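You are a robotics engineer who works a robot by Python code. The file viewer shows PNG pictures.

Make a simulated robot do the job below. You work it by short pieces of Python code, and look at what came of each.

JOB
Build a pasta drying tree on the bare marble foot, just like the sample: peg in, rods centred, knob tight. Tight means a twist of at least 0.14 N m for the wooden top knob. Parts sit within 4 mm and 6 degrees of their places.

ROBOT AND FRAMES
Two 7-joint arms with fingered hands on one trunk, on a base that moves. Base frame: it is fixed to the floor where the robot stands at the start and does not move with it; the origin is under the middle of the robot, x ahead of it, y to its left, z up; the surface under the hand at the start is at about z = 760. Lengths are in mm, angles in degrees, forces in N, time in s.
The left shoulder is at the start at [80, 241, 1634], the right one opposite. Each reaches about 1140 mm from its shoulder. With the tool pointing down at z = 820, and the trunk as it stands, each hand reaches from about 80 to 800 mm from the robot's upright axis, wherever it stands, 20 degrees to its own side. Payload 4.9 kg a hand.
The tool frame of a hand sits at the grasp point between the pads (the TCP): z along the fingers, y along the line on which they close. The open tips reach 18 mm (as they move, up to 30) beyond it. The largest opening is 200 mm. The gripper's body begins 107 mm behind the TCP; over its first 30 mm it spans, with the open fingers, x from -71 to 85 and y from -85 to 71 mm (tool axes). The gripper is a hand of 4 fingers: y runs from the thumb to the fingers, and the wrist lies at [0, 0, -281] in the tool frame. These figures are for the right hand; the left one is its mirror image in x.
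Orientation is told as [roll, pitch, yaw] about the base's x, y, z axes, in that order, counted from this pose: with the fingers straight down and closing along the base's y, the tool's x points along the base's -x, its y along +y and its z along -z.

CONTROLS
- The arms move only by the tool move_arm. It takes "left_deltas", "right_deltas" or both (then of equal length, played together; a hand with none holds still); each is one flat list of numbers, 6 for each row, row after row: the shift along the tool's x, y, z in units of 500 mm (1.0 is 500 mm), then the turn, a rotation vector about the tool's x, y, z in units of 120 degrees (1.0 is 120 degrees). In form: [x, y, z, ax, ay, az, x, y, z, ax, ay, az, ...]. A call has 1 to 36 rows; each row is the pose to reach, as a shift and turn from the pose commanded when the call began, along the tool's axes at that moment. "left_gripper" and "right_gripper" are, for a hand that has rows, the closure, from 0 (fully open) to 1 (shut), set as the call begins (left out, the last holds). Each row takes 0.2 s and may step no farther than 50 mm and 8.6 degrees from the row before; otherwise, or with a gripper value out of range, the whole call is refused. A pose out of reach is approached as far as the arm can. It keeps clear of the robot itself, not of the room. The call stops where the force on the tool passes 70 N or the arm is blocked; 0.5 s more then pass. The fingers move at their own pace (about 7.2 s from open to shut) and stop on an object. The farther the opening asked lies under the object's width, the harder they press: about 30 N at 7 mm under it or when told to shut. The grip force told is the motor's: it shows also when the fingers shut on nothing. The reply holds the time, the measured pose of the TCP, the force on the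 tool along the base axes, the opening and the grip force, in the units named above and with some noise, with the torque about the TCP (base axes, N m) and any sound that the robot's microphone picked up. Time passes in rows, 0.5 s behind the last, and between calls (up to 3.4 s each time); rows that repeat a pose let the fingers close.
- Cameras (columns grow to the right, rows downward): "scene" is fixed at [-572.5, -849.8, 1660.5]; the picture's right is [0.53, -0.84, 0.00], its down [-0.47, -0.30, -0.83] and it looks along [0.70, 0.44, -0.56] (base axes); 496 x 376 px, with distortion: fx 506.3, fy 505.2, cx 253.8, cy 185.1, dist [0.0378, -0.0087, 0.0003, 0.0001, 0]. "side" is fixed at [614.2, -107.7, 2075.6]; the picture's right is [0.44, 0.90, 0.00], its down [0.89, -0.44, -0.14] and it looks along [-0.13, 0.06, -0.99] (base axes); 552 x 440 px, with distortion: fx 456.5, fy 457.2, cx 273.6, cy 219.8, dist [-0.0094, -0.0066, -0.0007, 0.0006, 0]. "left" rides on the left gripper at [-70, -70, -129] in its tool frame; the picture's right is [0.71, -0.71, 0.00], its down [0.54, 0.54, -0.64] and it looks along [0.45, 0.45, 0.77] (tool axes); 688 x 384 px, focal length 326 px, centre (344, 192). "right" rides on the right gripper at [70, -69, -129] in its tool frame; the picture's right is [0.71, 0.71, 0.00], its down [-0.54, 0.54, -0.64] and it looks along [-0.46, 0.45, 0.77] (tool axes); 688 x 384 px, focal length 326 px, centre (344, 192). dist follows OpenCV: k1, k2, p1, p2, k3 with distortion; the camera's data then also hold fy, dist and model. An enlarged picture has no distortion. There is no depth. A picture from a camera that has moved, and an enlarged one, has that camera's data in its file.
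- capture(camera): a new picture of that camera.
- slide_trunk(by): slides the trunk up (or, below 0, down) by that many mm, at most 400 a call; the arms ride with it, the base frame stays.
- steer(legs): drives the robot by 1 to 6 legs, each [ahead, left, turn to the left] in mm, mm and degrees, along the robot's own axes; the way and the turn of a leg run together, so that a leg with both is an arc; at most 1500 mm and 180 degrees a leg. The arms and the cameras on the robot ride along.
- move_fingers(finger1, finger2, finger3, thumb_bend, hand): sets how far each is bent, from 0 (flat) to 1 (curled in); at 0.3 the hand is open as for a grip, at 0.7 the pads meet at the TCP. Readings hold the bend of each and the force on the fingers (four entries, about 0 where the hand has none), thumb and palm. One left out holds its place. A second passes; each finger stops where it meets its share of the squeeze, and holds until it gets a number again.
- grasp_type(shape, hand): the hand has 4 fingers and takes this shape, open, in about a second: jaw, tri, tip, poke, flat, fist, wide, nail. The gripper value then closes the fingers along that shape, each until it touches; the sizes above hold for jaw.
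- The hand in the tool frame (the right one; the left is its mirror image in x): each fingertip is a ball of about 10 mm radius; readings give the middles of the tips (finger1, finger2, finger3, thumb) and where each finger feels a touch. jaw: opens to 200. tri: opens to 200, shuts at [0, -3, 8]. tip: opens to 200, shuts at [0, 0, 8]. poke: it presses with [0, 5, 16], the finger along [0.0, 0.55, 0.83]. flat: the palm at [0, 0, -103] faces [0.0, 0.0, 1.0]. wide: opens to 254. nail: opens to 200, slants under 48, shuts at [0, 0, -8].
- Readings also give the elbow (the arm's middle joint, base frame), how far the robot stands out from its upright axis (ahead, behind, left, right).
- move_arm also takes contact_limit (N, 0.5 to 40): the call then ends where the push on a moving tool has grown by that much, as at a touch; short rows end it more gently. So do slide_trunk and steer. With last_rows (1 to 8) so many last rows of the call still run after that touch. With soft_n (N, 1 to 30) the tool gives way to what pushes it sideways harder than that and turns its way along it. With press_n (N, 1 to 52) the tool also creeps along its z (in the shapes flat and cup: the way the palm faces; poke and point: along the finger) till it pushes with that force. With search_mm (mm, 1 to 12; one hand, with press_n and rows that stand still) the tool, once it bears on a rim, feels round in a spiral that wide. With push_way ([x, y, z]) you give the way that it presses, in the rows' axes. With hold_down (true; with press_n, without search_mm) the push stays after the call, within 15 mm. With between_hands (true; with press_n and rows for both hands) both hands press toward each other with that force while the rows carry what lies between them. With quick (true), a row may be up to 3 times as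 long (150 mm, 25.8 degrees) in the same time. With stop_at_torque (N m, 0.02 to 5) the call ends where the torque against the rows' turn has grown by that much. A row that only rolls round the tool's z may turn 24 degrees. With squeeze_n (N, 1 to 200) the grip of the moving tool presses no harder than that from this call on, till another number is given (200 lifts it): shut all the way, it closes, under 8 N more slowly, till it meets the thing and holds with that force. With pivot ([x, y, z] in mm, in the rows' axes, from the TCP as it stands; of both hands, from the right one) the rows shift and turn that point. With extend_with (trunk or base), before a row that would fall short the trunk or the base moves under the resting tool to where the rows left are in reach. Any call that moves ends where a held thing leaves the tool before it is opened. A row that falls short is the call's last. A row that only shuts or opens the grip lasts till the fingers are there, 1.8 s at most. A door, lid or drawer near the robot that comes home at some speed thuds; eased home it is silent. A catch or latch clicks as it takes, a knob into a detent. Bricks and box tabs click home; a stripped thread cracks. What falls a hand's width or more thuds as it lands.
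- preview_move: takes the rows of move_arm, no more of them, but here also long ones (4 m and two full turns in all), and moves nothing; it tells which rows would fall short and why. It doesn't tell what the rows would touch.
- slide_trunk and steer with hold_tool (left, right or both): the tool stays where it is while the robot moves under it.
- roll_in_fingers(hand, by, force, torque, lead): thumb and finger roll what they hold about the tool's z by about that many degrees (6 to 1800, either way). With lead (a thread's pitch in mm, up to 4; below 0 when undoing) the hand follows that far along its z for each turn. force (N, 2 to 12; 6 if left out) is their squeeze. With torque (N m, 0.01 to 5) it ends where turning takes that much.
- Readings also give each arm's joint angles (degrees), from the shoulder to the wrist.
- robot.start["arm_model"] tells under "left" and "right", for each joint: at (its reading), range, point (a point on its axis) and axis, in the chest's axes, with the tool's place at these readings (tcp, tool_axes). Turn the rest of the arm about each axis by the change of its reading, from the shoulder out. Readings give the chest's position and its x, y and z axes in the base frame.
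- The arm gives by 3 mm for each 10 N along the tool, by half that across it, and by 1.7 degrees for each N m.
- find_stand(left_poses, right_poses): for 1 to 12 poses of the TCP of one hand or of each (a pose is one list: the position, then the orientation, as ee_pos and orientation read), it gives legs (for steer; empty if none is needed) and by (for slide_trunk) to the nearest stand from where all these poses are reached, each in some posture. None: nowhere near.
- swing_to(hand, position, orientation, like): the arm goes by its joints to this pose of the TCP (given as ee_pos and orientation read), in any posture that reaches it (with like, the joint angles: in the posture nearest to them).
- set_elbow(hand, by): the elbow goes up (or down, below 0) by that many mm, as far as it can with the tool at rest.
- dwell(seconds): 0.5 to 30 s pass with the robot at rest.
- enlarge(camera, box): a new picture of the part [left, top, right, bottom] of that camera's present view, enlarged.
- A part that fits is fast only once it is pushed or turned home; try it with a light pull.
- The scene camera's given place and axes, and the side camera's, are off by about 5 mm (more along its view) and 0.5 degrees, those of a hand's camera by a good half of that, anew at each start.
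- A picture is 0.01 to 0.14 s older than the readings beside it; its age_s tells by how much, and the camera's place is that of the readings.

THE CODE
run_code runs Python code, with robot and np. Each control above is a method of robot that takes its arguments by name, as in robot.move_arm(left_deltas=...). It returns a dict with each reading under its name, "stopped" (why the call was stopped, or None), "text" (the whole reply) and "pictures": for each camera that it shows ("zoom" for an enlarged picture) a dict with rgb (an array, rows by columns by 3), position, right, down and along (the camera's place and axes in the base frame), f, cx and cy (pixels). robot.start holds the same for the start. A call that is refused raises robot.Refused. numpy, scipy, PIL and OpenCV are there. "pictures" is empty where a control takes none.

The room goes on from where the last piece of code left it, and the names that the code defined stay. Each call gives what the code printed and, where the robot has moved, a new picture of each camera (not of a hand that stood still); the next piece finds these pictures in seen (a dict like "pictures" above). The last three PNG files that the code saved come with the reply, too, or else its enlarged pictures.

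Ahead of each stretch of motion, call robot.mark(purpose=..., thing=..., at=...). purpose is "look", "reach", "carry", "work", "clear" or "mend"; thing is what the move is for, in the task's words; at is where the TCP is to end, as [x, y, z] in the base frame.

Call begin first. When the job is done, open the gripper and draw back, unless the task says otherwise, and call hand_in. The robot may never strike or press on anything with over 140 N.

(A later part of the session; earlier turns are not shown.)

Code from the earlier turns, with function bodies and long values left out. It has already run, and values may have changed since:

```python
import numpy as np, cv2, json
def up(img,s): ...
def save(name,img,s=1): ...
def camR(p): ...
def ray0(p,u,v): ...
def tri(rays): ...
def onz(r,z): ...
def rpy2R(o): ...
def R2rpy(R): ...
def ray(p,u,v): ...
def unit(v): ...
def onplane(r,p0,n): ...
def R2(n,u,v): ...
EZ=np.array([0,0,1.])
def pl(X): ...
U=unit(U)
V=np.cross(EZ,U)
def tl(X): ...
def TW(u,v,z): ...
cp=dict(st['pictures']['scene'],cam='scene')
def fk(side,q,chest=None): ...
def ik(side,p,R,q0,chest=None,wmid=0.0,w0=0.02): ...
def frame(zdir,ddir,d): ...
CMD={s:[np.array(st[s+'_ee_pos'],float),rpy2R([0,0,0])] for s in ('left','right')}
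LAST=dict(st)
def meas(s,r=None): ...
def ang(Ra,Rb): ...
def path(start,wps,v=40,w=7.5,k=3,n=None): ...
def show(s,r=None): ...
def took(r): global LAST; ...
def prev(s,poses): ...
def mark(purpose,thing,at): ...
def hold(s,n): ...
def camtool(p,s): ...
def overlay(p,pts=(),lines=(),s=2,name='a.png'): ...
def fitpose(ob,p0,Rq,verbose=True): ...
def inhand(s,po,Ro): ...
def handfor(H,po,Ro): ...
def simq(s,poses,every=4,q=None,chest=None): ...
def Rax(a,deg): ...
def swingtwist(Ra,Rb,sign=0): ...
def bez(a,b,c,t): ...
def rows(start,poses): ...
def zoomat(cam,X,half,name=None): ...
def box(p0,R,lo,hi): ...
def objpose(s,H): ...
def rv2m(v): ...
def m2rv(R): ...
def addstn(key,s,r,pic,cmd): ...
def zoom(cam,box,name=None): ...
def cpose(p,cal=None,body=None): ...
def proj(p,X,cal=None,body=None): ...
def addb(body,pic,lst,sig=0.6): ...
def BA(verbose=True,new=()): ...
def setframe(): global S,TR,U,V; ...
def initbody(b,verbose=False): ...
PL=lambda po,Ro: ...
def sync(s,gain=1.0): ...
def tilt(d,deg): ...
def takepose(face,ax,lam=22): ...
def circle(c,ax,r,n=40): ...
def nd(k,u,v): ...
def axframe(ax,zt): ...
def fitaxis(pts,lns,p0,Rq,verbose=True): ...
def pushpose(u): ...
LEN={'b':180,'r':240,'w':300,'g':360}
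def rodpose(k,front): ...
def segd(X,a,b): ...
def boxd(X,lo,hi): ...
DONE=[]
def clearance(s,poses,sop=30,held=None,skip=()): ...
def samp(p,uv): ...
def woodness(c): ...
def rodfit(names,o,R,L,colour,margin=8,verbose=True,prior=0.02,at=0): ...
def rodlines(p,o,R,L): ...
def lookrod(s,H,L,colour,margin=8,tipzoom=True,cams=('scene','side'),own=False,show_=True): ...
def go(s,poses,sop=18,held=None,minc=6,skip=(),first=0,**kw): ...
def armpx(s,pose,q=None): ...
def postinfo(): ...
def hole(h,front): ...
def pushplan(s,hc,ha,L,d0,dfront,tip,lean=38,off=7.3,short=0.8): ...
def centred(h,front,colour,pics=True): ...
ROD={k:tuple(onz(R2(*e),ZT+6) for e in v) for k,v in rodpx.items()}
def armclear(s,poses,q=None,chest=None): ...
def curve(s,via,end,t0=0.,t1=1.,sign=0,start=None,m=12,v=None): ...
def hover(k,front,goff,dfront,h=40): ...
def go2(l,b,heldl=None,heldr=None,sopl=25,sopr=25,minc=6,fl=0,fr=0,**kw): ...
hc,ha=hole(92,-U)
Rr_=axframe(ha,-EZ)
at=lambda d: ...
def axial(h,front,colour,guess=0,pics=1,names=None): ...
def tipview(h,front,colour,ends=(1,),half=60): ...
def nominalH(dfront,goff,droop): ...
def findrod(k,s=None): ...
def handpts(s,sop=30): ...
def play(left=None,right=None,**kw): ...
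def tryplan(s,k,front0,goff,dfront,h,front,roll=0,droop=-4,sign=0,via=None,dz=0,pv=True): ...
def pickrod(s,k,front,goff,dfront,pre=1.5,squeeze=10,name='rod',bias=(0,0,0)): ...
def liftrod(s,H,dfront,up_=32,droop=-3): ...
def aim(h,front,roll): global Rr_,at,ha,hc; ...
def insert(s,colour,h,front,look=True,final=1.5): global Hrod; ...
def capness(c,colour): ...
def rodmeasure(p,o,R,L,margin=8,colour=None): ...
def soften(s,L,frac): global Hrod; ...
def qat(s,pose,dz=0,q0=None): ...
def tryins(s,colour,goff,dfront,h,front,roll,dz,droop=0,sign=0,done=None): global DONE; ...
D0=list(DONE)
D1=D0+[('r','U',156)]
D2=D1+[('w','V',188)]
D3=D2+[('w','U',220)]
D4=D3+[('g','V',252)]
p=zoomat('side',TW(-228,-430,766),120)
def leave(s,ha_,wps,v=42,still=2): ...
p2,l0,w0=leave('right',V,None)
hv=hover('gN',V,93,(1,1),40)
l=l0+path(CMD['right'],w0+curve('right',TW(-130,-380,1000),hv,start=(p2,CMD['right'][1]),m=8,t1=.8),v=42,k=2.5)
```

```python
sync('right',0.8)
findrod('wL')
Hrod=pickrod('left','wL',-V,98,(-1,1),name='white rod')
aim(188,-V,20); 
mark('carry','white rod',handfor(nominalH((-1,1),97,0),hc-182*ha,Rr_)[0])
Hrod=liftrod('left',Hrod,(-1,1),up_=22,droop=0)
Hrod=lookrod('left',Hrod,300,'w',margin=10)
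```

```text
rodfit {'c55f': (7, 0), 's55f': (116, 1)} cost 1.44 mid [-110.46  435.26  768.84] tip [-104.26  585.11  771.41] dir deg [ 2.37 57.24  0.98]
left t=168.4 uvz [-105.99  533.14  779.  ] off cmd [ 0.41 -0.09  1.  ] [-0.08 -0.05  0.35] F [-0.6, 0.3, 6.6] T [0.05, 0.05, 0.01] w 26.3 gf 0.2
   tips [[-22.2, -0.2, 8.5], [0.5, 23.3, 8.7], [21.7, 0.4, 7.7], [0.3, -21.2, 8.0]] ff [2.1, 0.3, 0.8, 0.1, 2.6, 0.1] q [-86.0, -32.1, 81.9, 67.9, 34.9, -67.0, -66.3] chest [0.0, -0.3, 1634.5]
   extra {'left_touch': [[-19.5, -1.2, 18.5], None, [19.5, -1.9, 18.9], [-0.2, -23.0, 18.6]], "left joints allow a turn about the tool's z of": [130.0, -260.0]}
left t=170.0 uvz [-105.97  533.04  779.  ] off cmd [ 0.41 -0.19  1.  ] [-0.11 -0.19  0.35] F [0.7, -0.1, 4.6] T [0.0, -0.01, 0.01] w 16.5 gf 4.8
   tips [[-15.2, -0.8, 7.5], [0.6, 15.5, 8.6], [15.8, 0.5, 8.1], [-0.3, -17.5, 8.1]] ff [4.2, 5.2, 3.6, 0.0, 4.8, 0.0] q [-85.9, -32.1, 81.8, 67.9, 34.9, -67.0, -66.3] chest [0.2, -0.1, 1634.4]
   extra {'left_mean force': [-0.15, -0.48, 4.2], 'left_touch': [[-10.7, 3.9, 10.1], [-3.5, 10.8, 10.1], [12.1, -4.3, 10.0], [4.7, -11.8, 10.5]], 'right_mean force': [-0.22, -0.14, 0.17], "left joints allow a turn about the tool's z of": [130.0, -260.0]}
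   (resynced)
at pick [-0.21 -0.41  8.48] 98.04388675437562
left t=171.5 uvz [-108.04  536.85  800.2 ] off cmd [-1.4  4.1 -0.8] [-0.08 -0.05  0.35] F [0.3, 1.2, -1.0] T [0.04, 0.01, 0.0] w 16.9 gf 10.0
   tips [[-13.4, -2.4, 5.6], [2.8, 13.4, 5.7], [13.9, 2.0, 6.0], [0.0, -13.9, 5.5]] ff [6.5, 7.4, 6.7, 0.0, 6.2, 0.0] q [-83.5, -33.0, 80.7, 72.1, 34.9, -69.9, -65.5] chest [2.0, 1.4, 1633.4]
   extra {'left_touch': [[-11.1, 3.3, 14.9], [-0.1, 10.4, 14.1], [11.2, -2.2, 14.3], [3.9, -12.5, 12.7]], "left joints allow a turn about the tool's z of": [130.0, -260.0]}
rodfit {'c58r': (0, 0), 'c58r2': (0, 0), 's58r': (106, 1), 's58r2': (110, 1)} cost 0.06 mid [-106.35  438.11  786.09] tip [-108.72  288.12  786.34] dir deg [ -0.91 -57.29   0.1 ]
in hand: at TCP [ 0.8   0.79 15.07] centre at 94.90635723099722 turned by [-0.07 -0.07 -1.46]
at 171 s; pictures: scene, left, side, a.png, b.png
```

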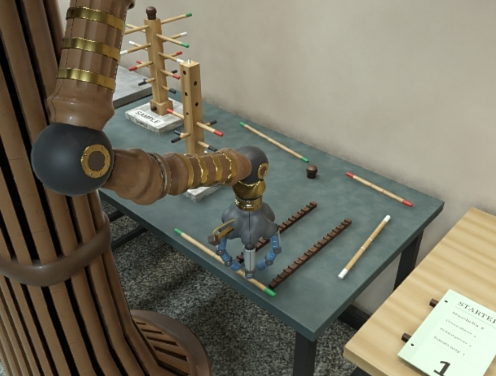

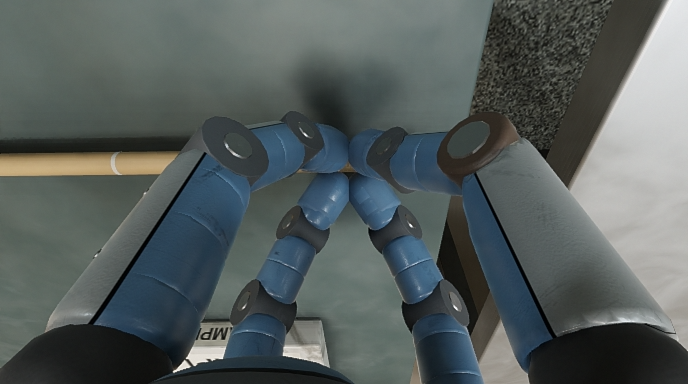

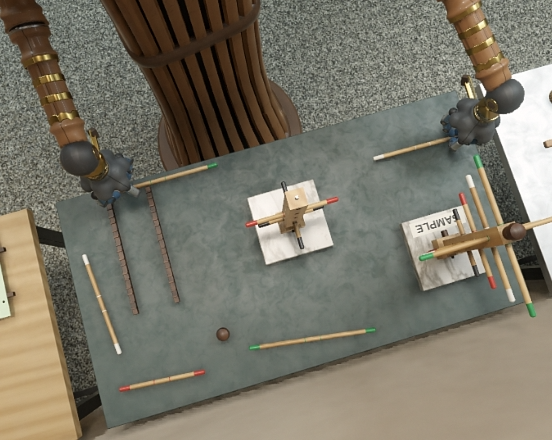

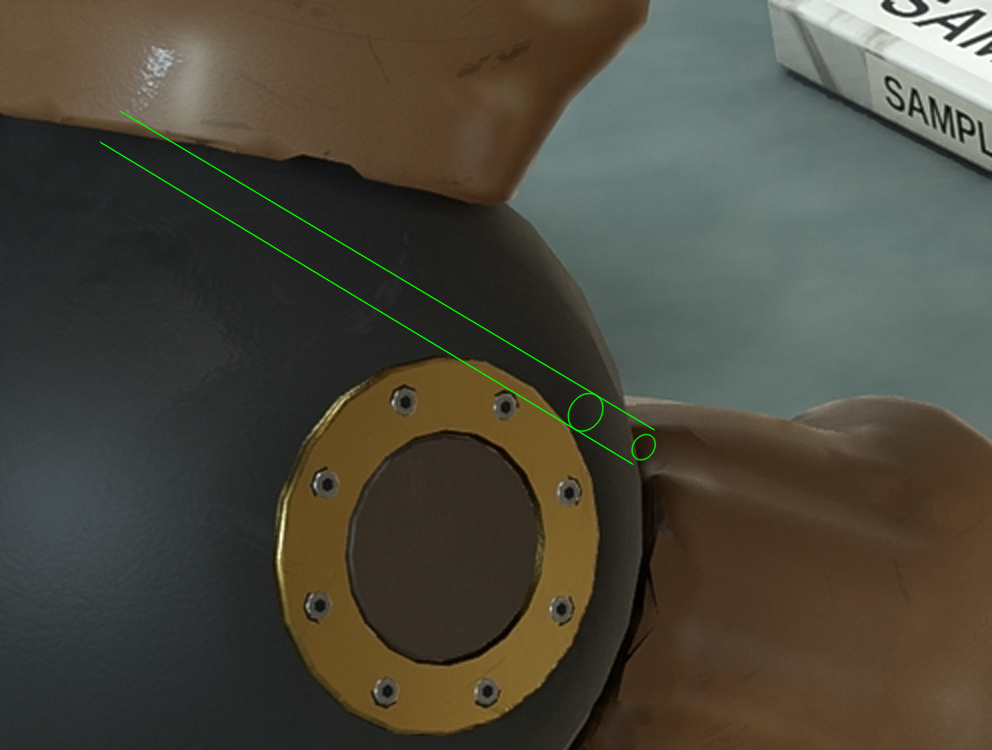

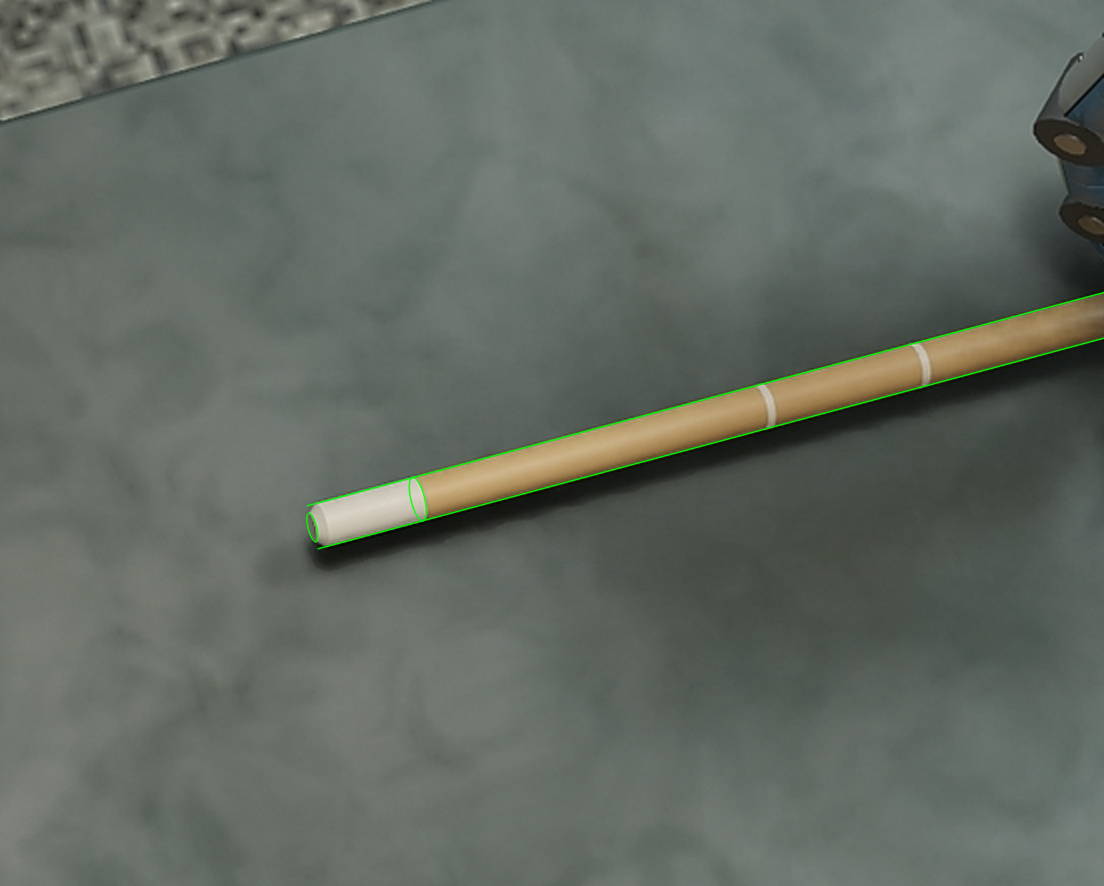

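```python
o_,R_=objpose('left',Hrod); sync('left',0.8); Hrod=inhand('left',o_,R_)
Hrod=lookrod('left',Hrod,300,'w',margin=10,cams=('side',),own=True)
aim(188,-V,20); e=at(150+32)
wp=curve('left',TW(-130,370,1020),e,m=10,t0=.1,t1=.8)
l=path(CMD['left'],wp,v=30,w=5,k=4)
print(len(l)); clearance('left',l[2:],16,(Hrod,300)); armclear('left',l); prev('left',l)
```

```text
rodfit {'s58r': (107, 1), 's58r2': (111, 1), 'l58o': (45, 0)} cost 0.17 mid [-106.98  439.72  782.84] tip [-109.74  289.76  781.29] dir deg [ -1.05 -57.28  -0.59]
in hand: at TCP [ 1.87  1.55 16.52] centre at 96.5131542342961 turned by [0.5  0.47 0.15]
17
clear {'post': (12, 14), 'table': (42, 0), 'srods': (41, 10), 'rods': (48, 11)}
left arm {} q end [-60. -23.  55. 123.  19. -88. -42.] min j6 -88.0 j7 -65.0 -42.0 min j4 73.0
every row is in reach
left fingertips at the last pose, as now bent (base frame): [[510.0, 284.0, 1029.0], [532.0, 280.0, 1037.0], [534.0, 297.0, 1036.0], [515.0, 302.0, 1029.0]]
at 171 s; pictures: scene, side, a.png, b.png
```

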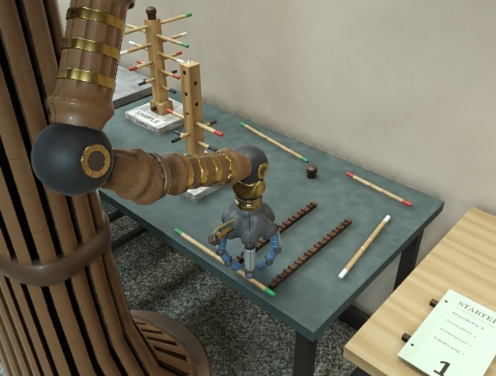

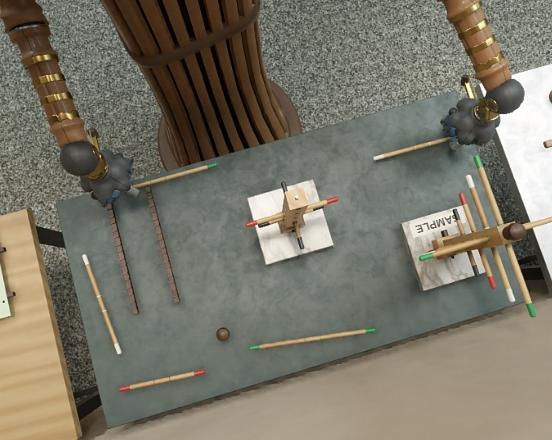

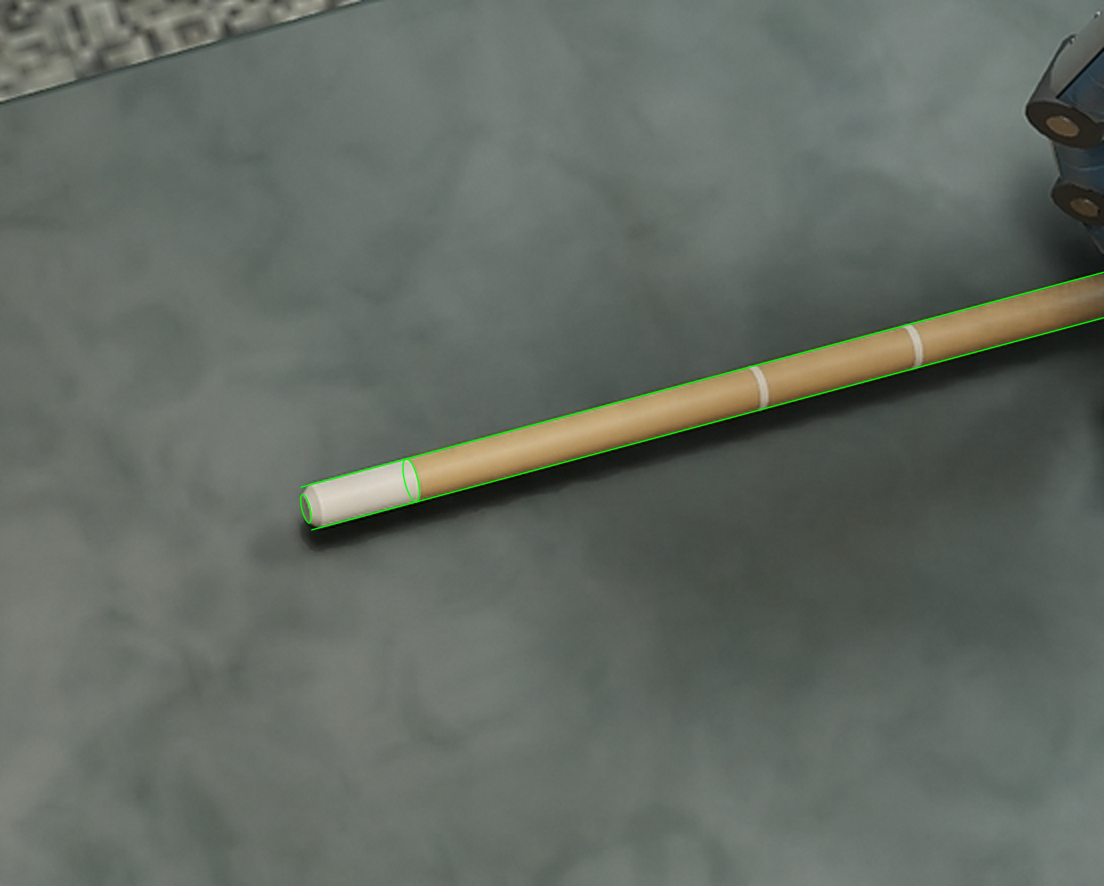

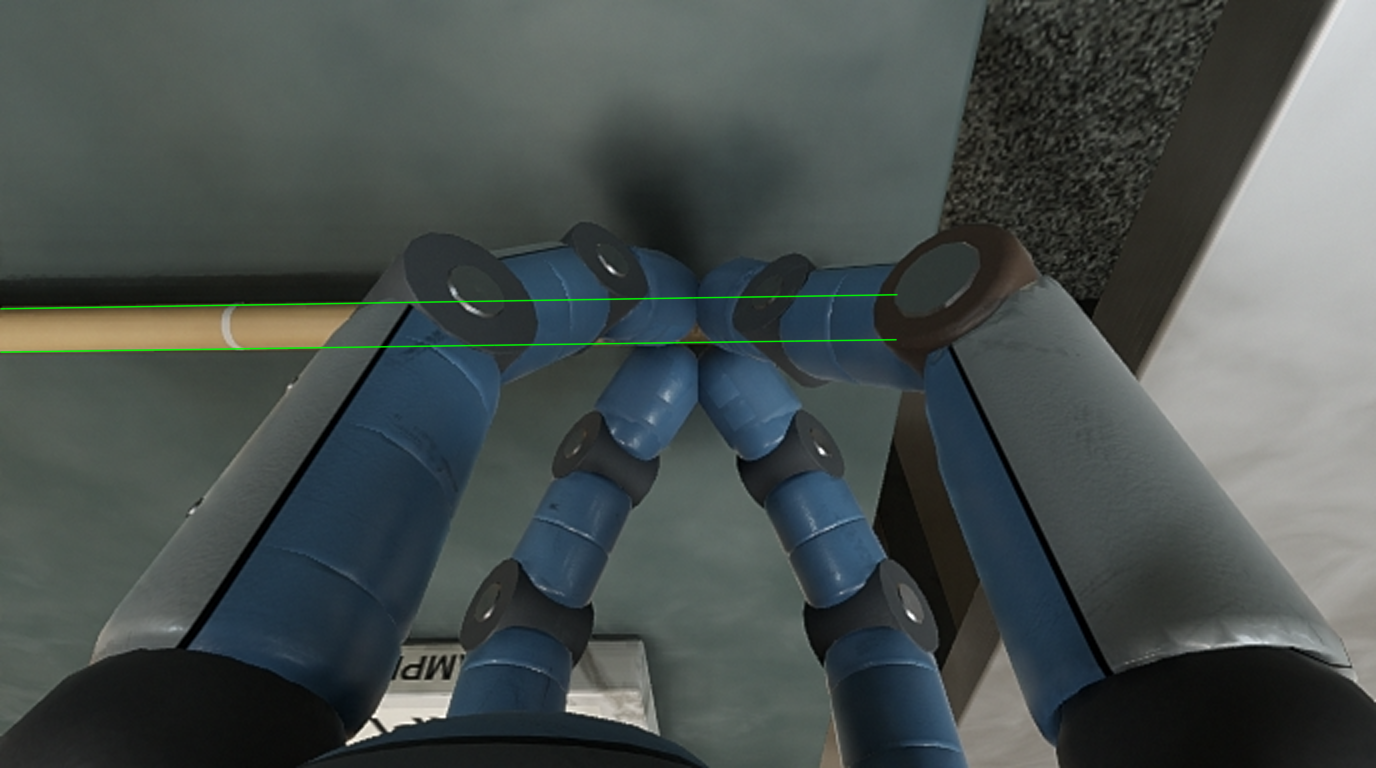

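```python
mark('carry','white rod',e[0])
r=go('left',l,sop=16,held=(Hrod,300),first=2,minc=8)
Hrod=lookrod('left',Hrod,300,'w',margin=9)
print('hole',tl(hc))
```

```text
clear {'post': (12, 14), 'table': (42, 0), 'srods': (41, 10), 'rods': (48, 11)}
left t=175.9 uvz [  -6.63  273.66 1039.5 ] off cmd [-0.03 -4.64  0.56] [-0.12 -0.1   0.17] F [0.1, 0.6, -0.2] T [0.05, 0.03, 0.02] w 16.9 gf 10.1
   tips [[-13.4, -2.4, 5.6], [2.8, 13.4, 5.7], [14.3, 2.0, 5.6], [0.1, -13.6, 5.1]] ff [6.7, 7.2, 7.2, 0.0, 6.0, 0.0] q [-59.6, -24.2, 53.9, 123.6, 19.0, -87.5, -41.5] chest [1.5, -0.4, 1633.4]
   extra {'left_touch': [[-10.7, 3.1, 14.1], [0.0, 10.3, 14.1], [11.1, -1.3, 13.5], [3.9, -11.2, 13.9]], "left joints allow a turn about the tool's z of": [180.0, -230.0]}
rodfit {'c59r': (96, 1), 'c59r2': (93, 1), 's59r': (102, 1), 's59r2': (99, 1)} cost 1.56 mid [   0.18  177.82 1024.89] tip [  -1.11   27.83 1023.04] dir deg [ -0.49 -57.29  -0.71]
in hand: at TCP [ 2.69  2.3  14.91] centre at 100.52007619153899 turned by [0.22 0.2  0.58]
hole [   0.31   -0.22 1023.11]
at 176 s; pictures: scene, left, side, a.png, b.png
```

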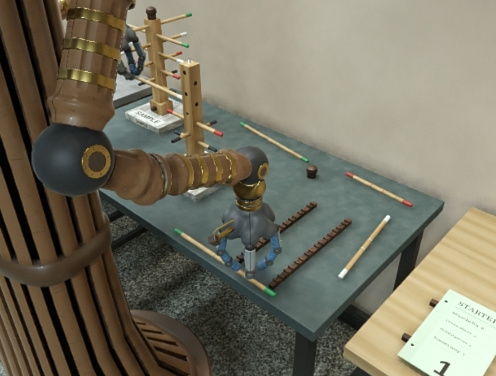

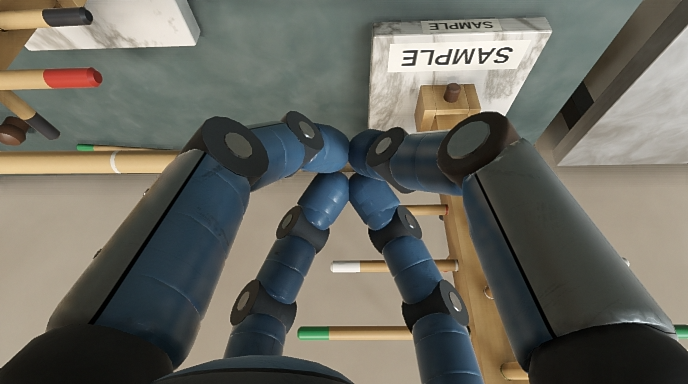

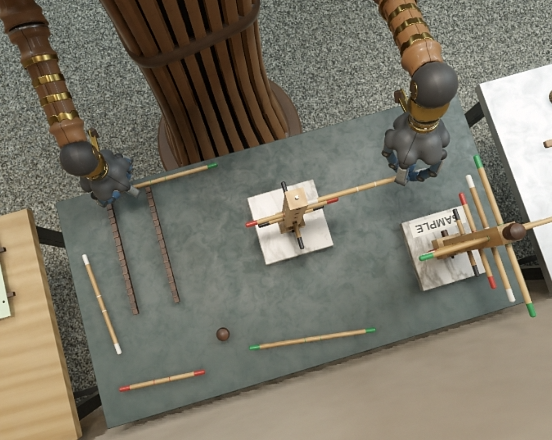

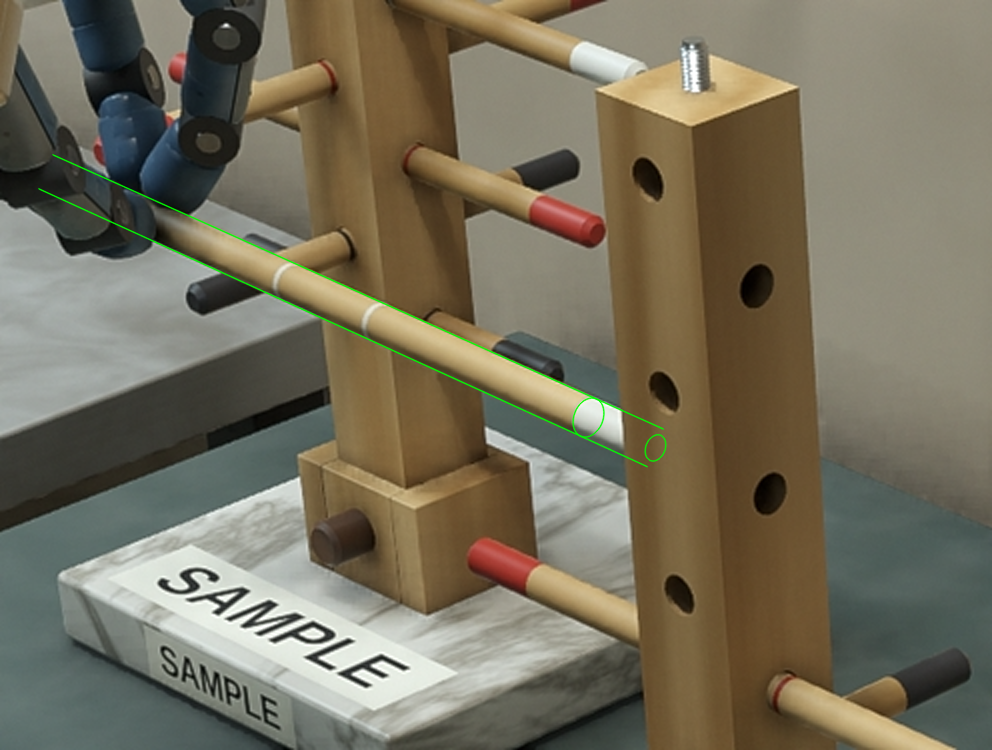

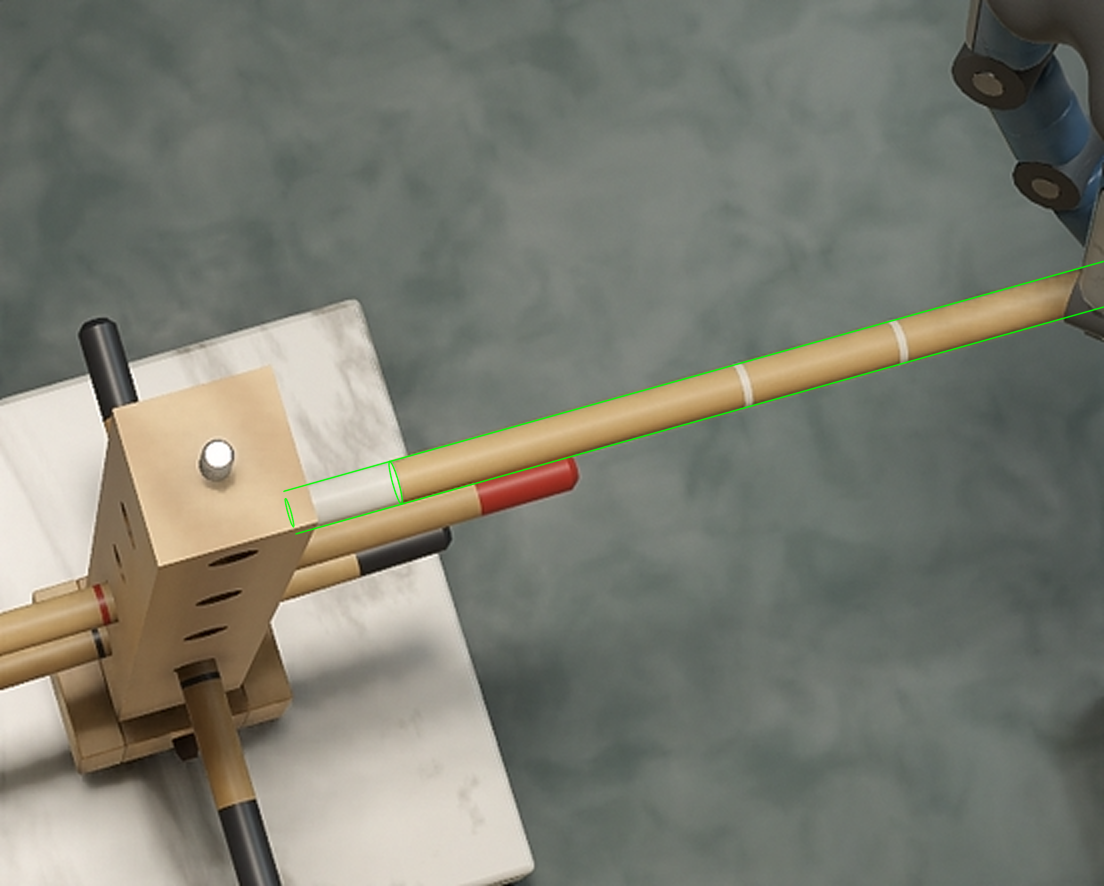

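```python
soften('left',300,0.2)
r=insert('left','w',188,-V,final=0.6)
x=axial(188,-V,'w',0,pics=0)
```

```text
tip error uvz [-1.44  0.   -0.18]
clear {'post': (19, 31), 'srods': (59, 0), 'rods': (51, 31)}
left t=184.2 uvz [  -4.97   98.03 1035.4 ] off cmd [ 2.83 -3.34 -0.89] [-0.26 -0.01  0.13] F [0.6, 0.9, 0.3] T [-0.01, -0.03, -0.04] w 17.0 gf 10.3
   tips [[-13.5, -1.9, 5.4], [3.5, 13.3, 6.9], [14.3, 2.0, 5.6], [0.1, -13.6, 5.1]] ff [7.2, 7.8, 7.7, 0.0, 6.4, 0.0] q [-64.6, -18.4, 36.5, 125.0, 4.4, -90.8, -23.4] chest [1.0, -0.6, 1633.1]
   extra {'left_touch': [[-10.2, 1.4, 14.1], [0.1, 8.9, 13.4], [10.7, -1.7, 13.2], [2.0, -11.0, 13.8]], "left joints allow a turn about the tool's z of": [180.0, -210.0]}
w 188 past the middle by -0.31 tilt [1.34 0.89] {'c60m': (59, 1), 's60m': (72, 1)} cost 2.9
at 184 s; pictures: scene, left, side, a.png
```

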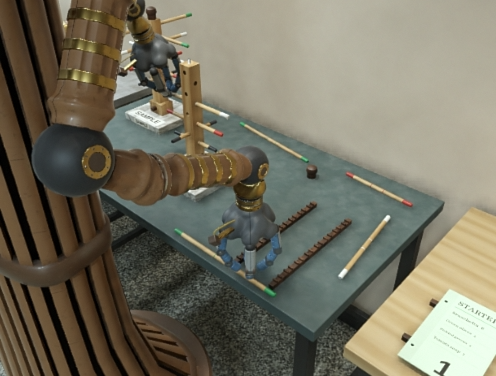

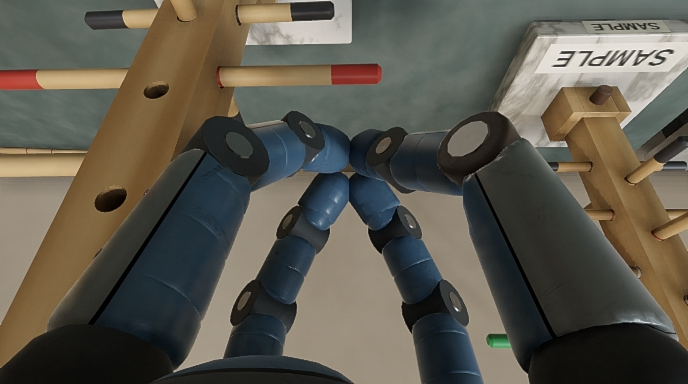

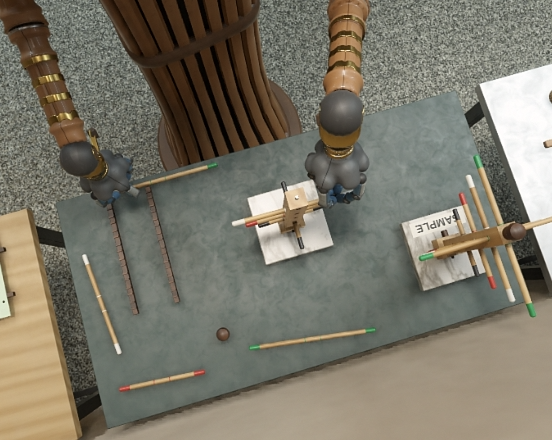

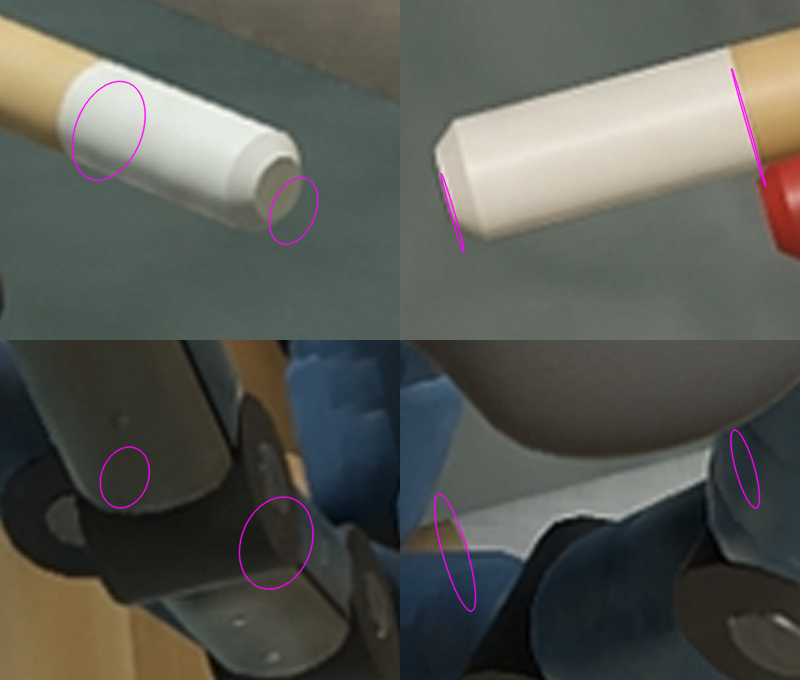

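```python
DONE.append(('w','V',188))
p2,l0,w0=leave('left',-V,None)
PK=TW(-200,280,985); fw=unit((TW(0,0,985)-PK)); RK=frame(tilt(fw,33),fw,(1,1))
l=l0+path(CMD['left'],w0+curve('left',TW(-110,200,1075),(PK,RK),start=(p2,CMD['left'][1]),m=8,t0=.1),v=36,k=2.5)
print(len(l)); armclear('left',l); clearance('left',l[6:],55)
mark('clear','white rod',PK)
r=go('left',l,sop=30,first=4,minc=4,skip=('rods',),left_gripper=0.4)
x=axial(188,-V,'w',0,pics=0); save('a.png',tipview(188,-V,'w',(1,-1)))
```

```text
16
left arm {} q end [ -53.  -57.   42.  120.   66.  -55. -107.] min j6 -93.0 j7 -107.0 -24.0 min j4 120.0
clear {'post': (46, 0), 'rods': (26, 0)}
clear {'post': (25, 0)}
left t=189.2 uvz [-196.96  277.91  980.6 ] off cmd [ 2.65 -2.58 -4.4 ] [-0.04 -0.04  0.22] F [-0.1, -0.5, 0.0] T [-0.03, 0.02, 0.01] w 119.4 gf 0.1
   tips [[-69.9, -0.5, 7.9], [-0.1, 70.3, 7.7], [68.2, 1.0, 8.4], [-0.2, -70.7, 7.9]] ff [0.0, 0.1, 0.1, 0.1, 0.0, 0.1] q [-49.3, -54.5, 42.2, 119.5, 64.5, -58.1, -108.7] chest [-0.8, 0.5, 1634.3]
   extra {"left joints allow a turn about the tool's z of": [70.0, -290.0]}
w 188 past the middle by 0.24 tilt [0.19 1.31] {'c61m': (62, 1), 's61m': (113, 2)} cost 1.8
at 189 s; pictures: scene, left, side, a.png
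```

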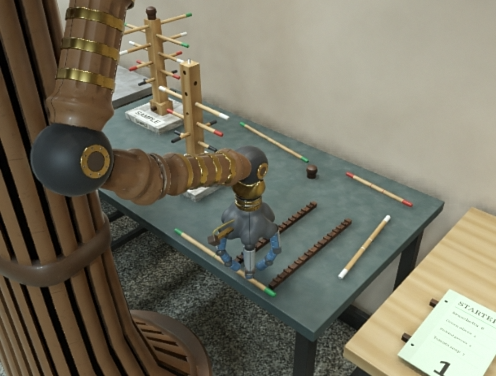

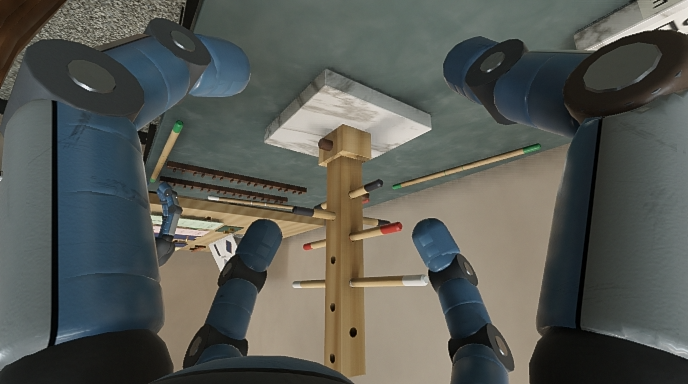

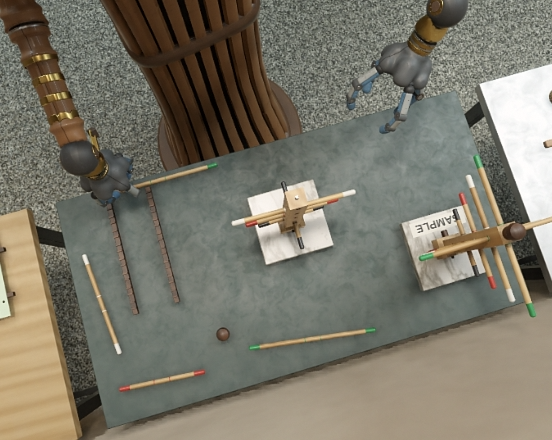

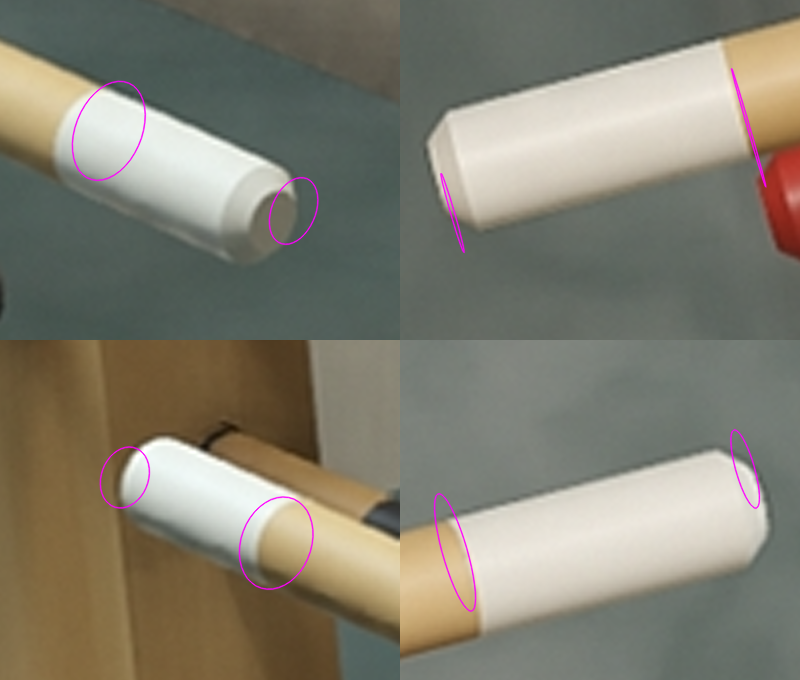

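```python
Hrod=pickrod('right','gN',V,93,(1,1),name='green rod')
aim(252,V,-20)
mark('carry','green rod',handfor(nominalH((1,1),92,0),hc-212*ha,Rr_)[0])
Hrod=liftrod('right',Hrod,(1,1),up_=20,droop=0); sync('right',0.8)
Hrod=lookrod('right',Hrod,360,'g',margin=10)
```

```text
right t=191.1 uvz [-226.06 -426.73  780.  ] off cmd [2.5  1.48 2.  ] [-0.02 -0.14  0.43] F [0.1, -1.4, 2.8] T [-0.01, 0.0, -0.06] w 27.1 gf 0.0
   tips [[22.9, -0.4, 8.1], [0.3, 21.6, 7.2], [-23.1, 0.3, 7.8], [-0.6, -22.7, 7.8]] ff [0.4, 0.9, 1.3, 0.1, 0.0, 0.0] q [-12.7, -40.4, 18.7, 103.7, 13.3, -65.3, -42.6] chest [-0.9, 0.7, 1634.3]
   extra {'right_touch': [[21.4, -0.9, 19.1], [-0.7, 20.8, 18.7], [-20.7, 1.4, 19.1], None], "right joints allow a turn about the tool's z of": [50.0, -230.0]}
right t=192.6 uvz [-225.93 -426.91  779.6 ] off cmd [2.6  1.28 1.6 ] [0.   0.   0.33] F [-0.6, 1.2, 5.4] T [0.02, 0.05, -0.04] w 17.8 gf 4.9
   tips [[16.3, -0.9, 6.7], [-1.7, 15.7, 6.6], [-15.9, 1.2, 7.1], [0.2, -16.7, 7.7]] ff [3.8, 3.9, 4.0, 0.0, 5.2, 0.0] q [-12.8, -40.3, 18.7, 103.6, 13.3, -65.3, -42.6] chest [-1.0, 1.0, 1634.3]
   extra {'left_mean force': [0.08, 0.15, 0.13], 'right_mean force': [-0.6, 0.11, 3.73], 'right_touch': [[10.8, 3.8, 9.9], [3.7, 10.9, 9.9], [-11.0, -4.0, 10.1], [-4.3, -12.1, 9.9]], "right joints allow a turn about the tool's z of": [50.0, -230.0]}
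   (resynced)
at pick [ 1.66 -1.64 12.85] 91.26691427364142
right t=194.6 uvz [-225.57 -426.64  795.9 ] off cmd [ 0.4  0.2 -3.7] [0.   0.   0.43] F [-0.5, -0.6, 0.3] T [-0.05, -0.01, 0.0] w 17.6 gf 10.0
   tips [[14.2, -2.3, 5.8], [-1.4, 14.3, 6.1], [-14.3, 1.7, 5.3], [-0.1, -14.0, 4.9]] ff [6.1, 6.3, 6.6, 0.1, 6.5, 0.0] q [-12.6, -41.4, 18.8, 106.6, 13.4, -67.3, -42.3] chest [-0.8, 0.5, 1634.3]
   extra {'right_touch': [[11.1, 1.8, 14.7], [2.9, 10.9, 15.2], [-11.1, -2.0, 15.7], [-4.4, -11.0, 12.1]], "right joints allow a turn about the tool's z of": [50.0, -230.0]}
rodfit {'c64r': (59, 1), 'c64r2': (93, 1), 's64r': (101, 1), 's64r2': (101, 0)} cost 0.77 mid [-226.06 -335.37  780.49] tip [-225.78 -155.38  778.87] dir deg [ 0.09 57.29 -0.51]
in hand: at TCP [ 0.3  -0.49 15.34] centre at 91.4635846515253 turned by [ 0.36 -0.36 -0.36]
at 195 s; pictures: scene, right, side, a.png, b.png
```

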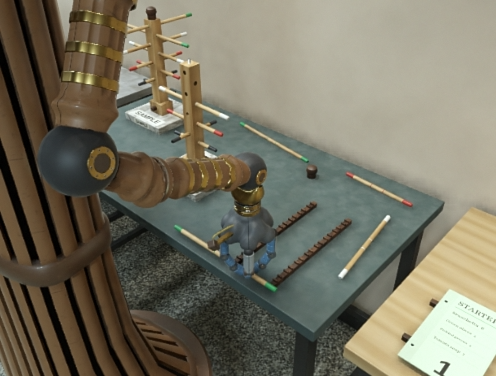

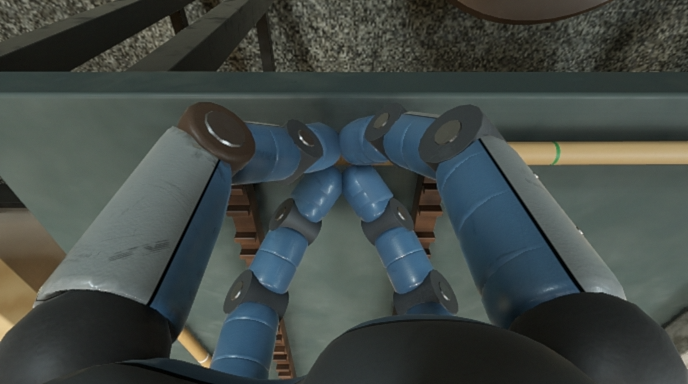

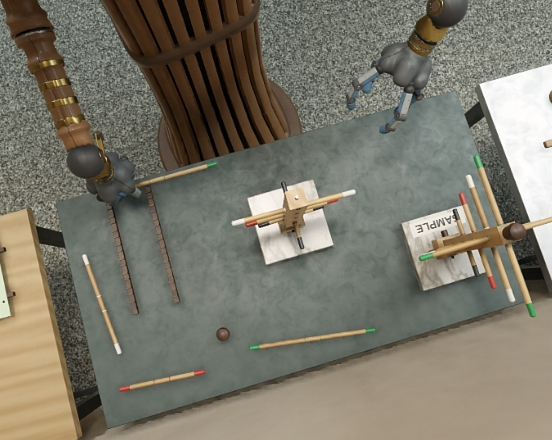

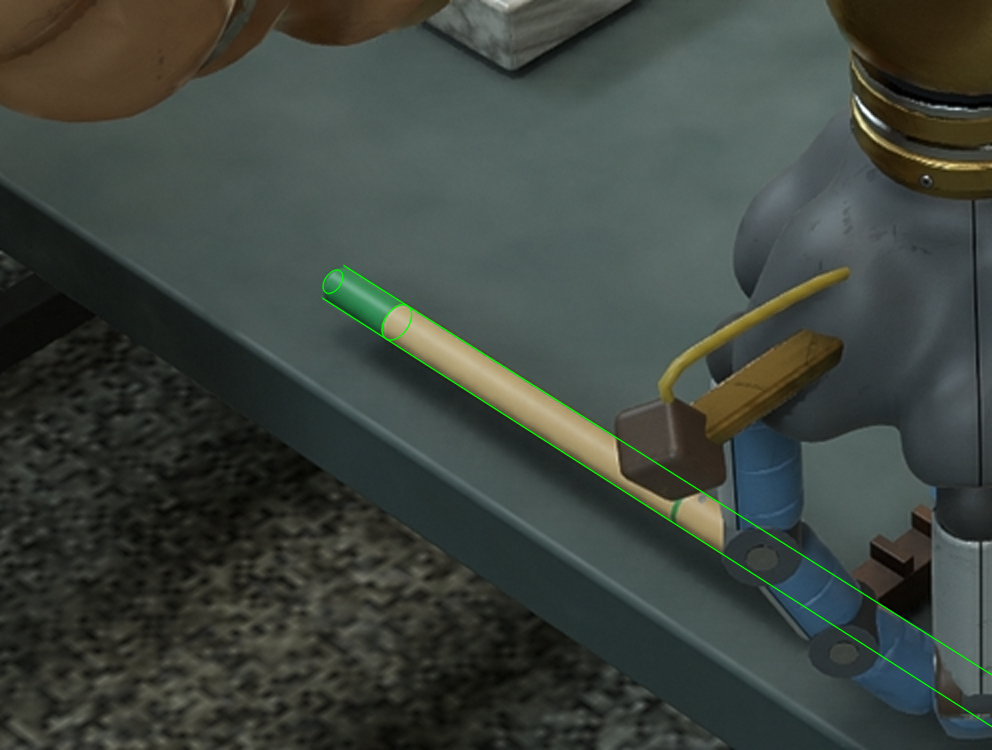

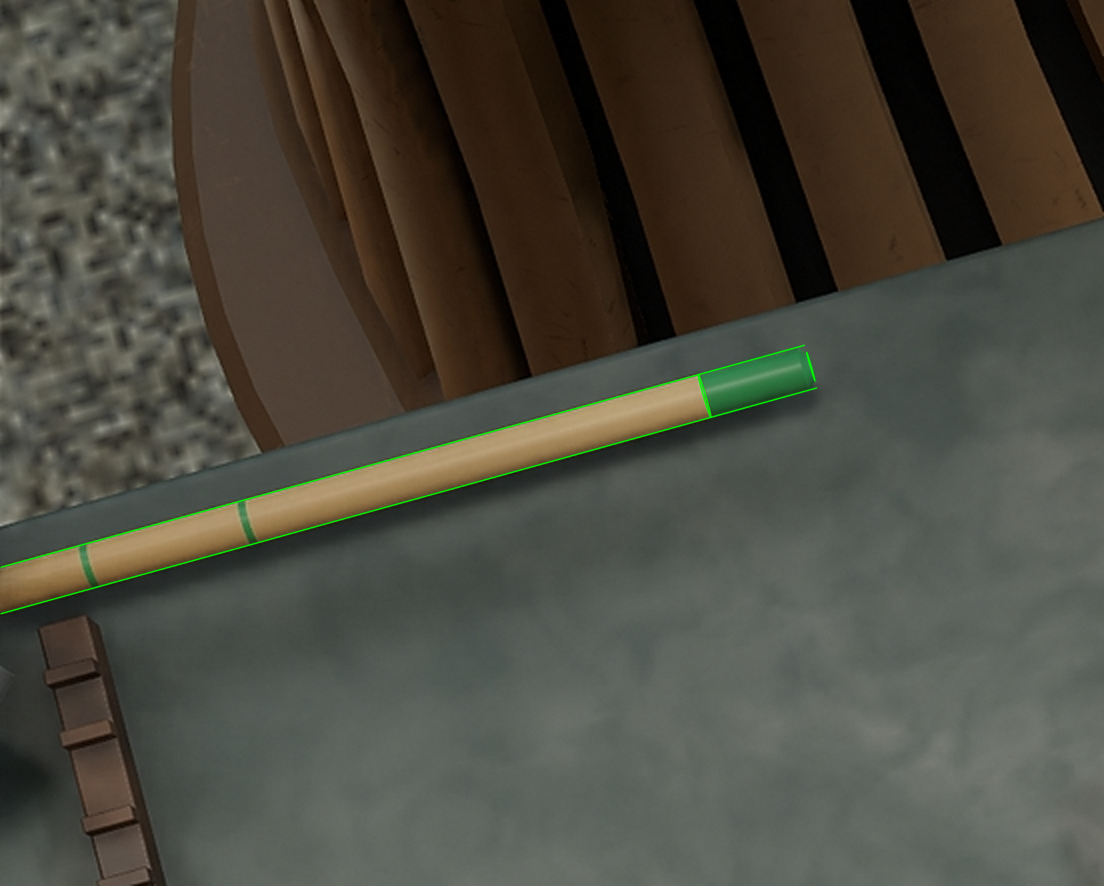

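```python
for ro in (-16,-22,-28):
    aim(252,V,ro); e=at(180+32); armpx('right',e); print(proj(cp,np.array([TW(0,-32,1087),TW(0,-150,1087),e[0]])).round())
aim(252,V,-20); e=at(180+32); p0=CMD['right'][0]+[0,0,25]
wp=[(p0,None,14)]+curve('right',TW(-40,-430,990),e,start=(p0,CMD['right'][1]),m=10,t0=.15,t1=.85)
l=path(CMD['right'],wp,v=30,w=5,k=4)
print(len(l)); clearance('right',l[2:],16,(Hrod,360)); armclear('right',l); prev('right',l); clearance('right',[at(0)],16);clearance('right',[at(0)],28)
```

```text
[ -15.  -19.   18.  139.    4. -104.  -34.] 0.007036760336084392 shoulder, elbow, wrist in scene px [[129.0, -146.0], [140.0, 154.0], [252.0, 4.0]]
[[198.  85.]
 [228.  97.]
 [272. 109.]]
[-15. -24.  16. 141.   3. -95. -33.] 0.0061630156996893126 shoulder, elbow, wrist in scene px [[129.0, -146.0], [127.0, 159.0], [243.0, 12.0]]
[[198.  85.]
 [228.  97.]
 [271. 110.]]
[-13. -29.  13. 142.   1. -85. -31.] 0.005401289663430942 shoulder, elbow, wrist in scene px [[129.0, -146.0], [111.0, 162.0], [233.0, 22.0]]
[[198.  85.]
 [228.  97.]
 [271. 110.]]
19
clear {'post': (12, 16), 'table': (30, 0), 'rods': (17, 12)}
right arm {} q end [-18. -23.  18. 140.   4. -98. -32.] min j6 -98.0 j7 -42.0 -32.0 min j4 107.0
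every row is in reach
right fingertips at the last pose, as now bent (base frame): [[416.0, -270.0, 1091.0], [437.0, -274.0, 1099.0], [434.0, -291.0, 1099.0], [414.0, -289.0, 1092.0]]
clear {'post': (13, 0), 'rods': (51, 0)}
clear {'post': (10, 0), 'rods': (50, 0)}
at 195 s; pictures: scene, side
```

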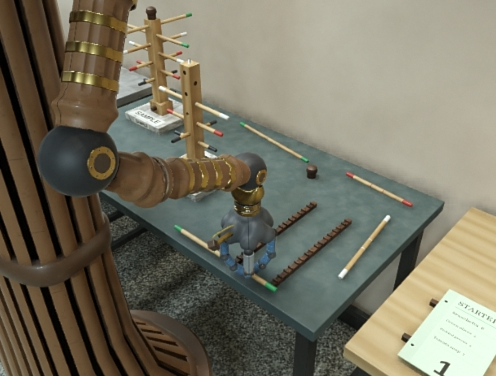

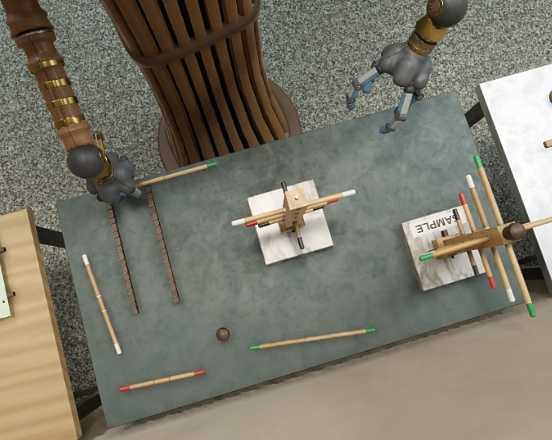

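```python
wp=[(p0,None,14)]+curve('right',TW(-110,-420,1060),e,start=(p0,CMD['right'][1]),m=10,t0=.15,t1=.85)
l=path(CMD['right'],wp,v=30,w=5,k=4); print(len(l)); simq('right',l,3)
mark('carry','green rod',e[0])
r=go('right',l,sop=16,held=(Hrod,360),first=2,minc=10)
Hrod=lookrod('right',Hrod,360,'g',margin=9)
print('hole',tl(hc))
```

```text
19
0 [-13. -41.  19. 107.  13. -68. -42.] 0.0 elbow [-594. -432. 1270.] wrist [-226. -427. 1079.]
3 [-12. -41.  20. 112.  14. -73. -42.] 0.0 elbow [-600. -432. 1274.] wrist [-218. -426. 1113.]
6 [-12. -41.  22. 122.  14. -82. -41.] 0.0 elbow [-596. -431. 1271.] wrist [-190. -420. 1186.]
9 [-12. -39.  23. 132.  14. -88. -40.] 0.0 elbow [-584. -427. 1262.] wrist [-170. -404. 1258.]
12 [-13. -34.  22. 138.  11. -92. -37.] 0.0 elbow [-556. -419. 1244.] wrist [-150. -374. 1316.]
15 [-15. -27.  19. 141.   6. -96. -34.] 0.0 elbow [-504. -403. 1219.] wrist [-119. -329. 1353.]
18 [-17. -23.  18. 140.   4. -98. -32.] 0.0 elbow [-475. -393. 1207.] wrist [-100. -308. 1364.]
clear {'post': (12, 16), 'table': (31, 0), 'rods': (43, 12)}
right t=199.3 uvz [  -4.11 -301.82 1101.6 ] off cmd [0.69 2.09 1.13] [0.2  0.03 0.23] F [0.4, 0.7, -0.7] T [-0.02, 0.0, -0.02] w 17.6 gf 10.3
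   tips [[14.2, -2.3, 5.8], [-1.4, 14.3, 6.1], [-14.3, 1.7, 5.3], [-0.1, -14.0, 4.9]] ff [6.3, 6.0, 6.7, 0.0, 6.2, 0.1] q [-17.5, -24.1, 17.8, 141.0, 4.1, -98.1, -31.3] chest [1.7, 1.6, 1633.3]
   extra {'right_touch': [[10.5, 2.2, 15.0], [2.7, 11.4, 15.2], [-11.5, -1.7, 14.1], [-4.5, -11.2, 11.6]], "right joints allow a turn about the tool's z of": [130.0, -200.0]}
rodfit {'c65r': (22, 0), 'c65r2': (56, 1), 's65r': (106, 1), 's65r2': (94, 0)} cost 1.38 mid [   1.72 -211.37 1088.41] tip [   2.34  -31.37 1089.74] dir deg [ 0.2  57.29  0.42]
in hand: at TCP [-0.87  0.74 13.98] centre at 92.55448977747557 turned by [-0.09  0.09  0.2 ]
hole [   0.54   -0.48 1087.1 ]
at 199 s; pictures: scene, right, side, a.png, b.png
```

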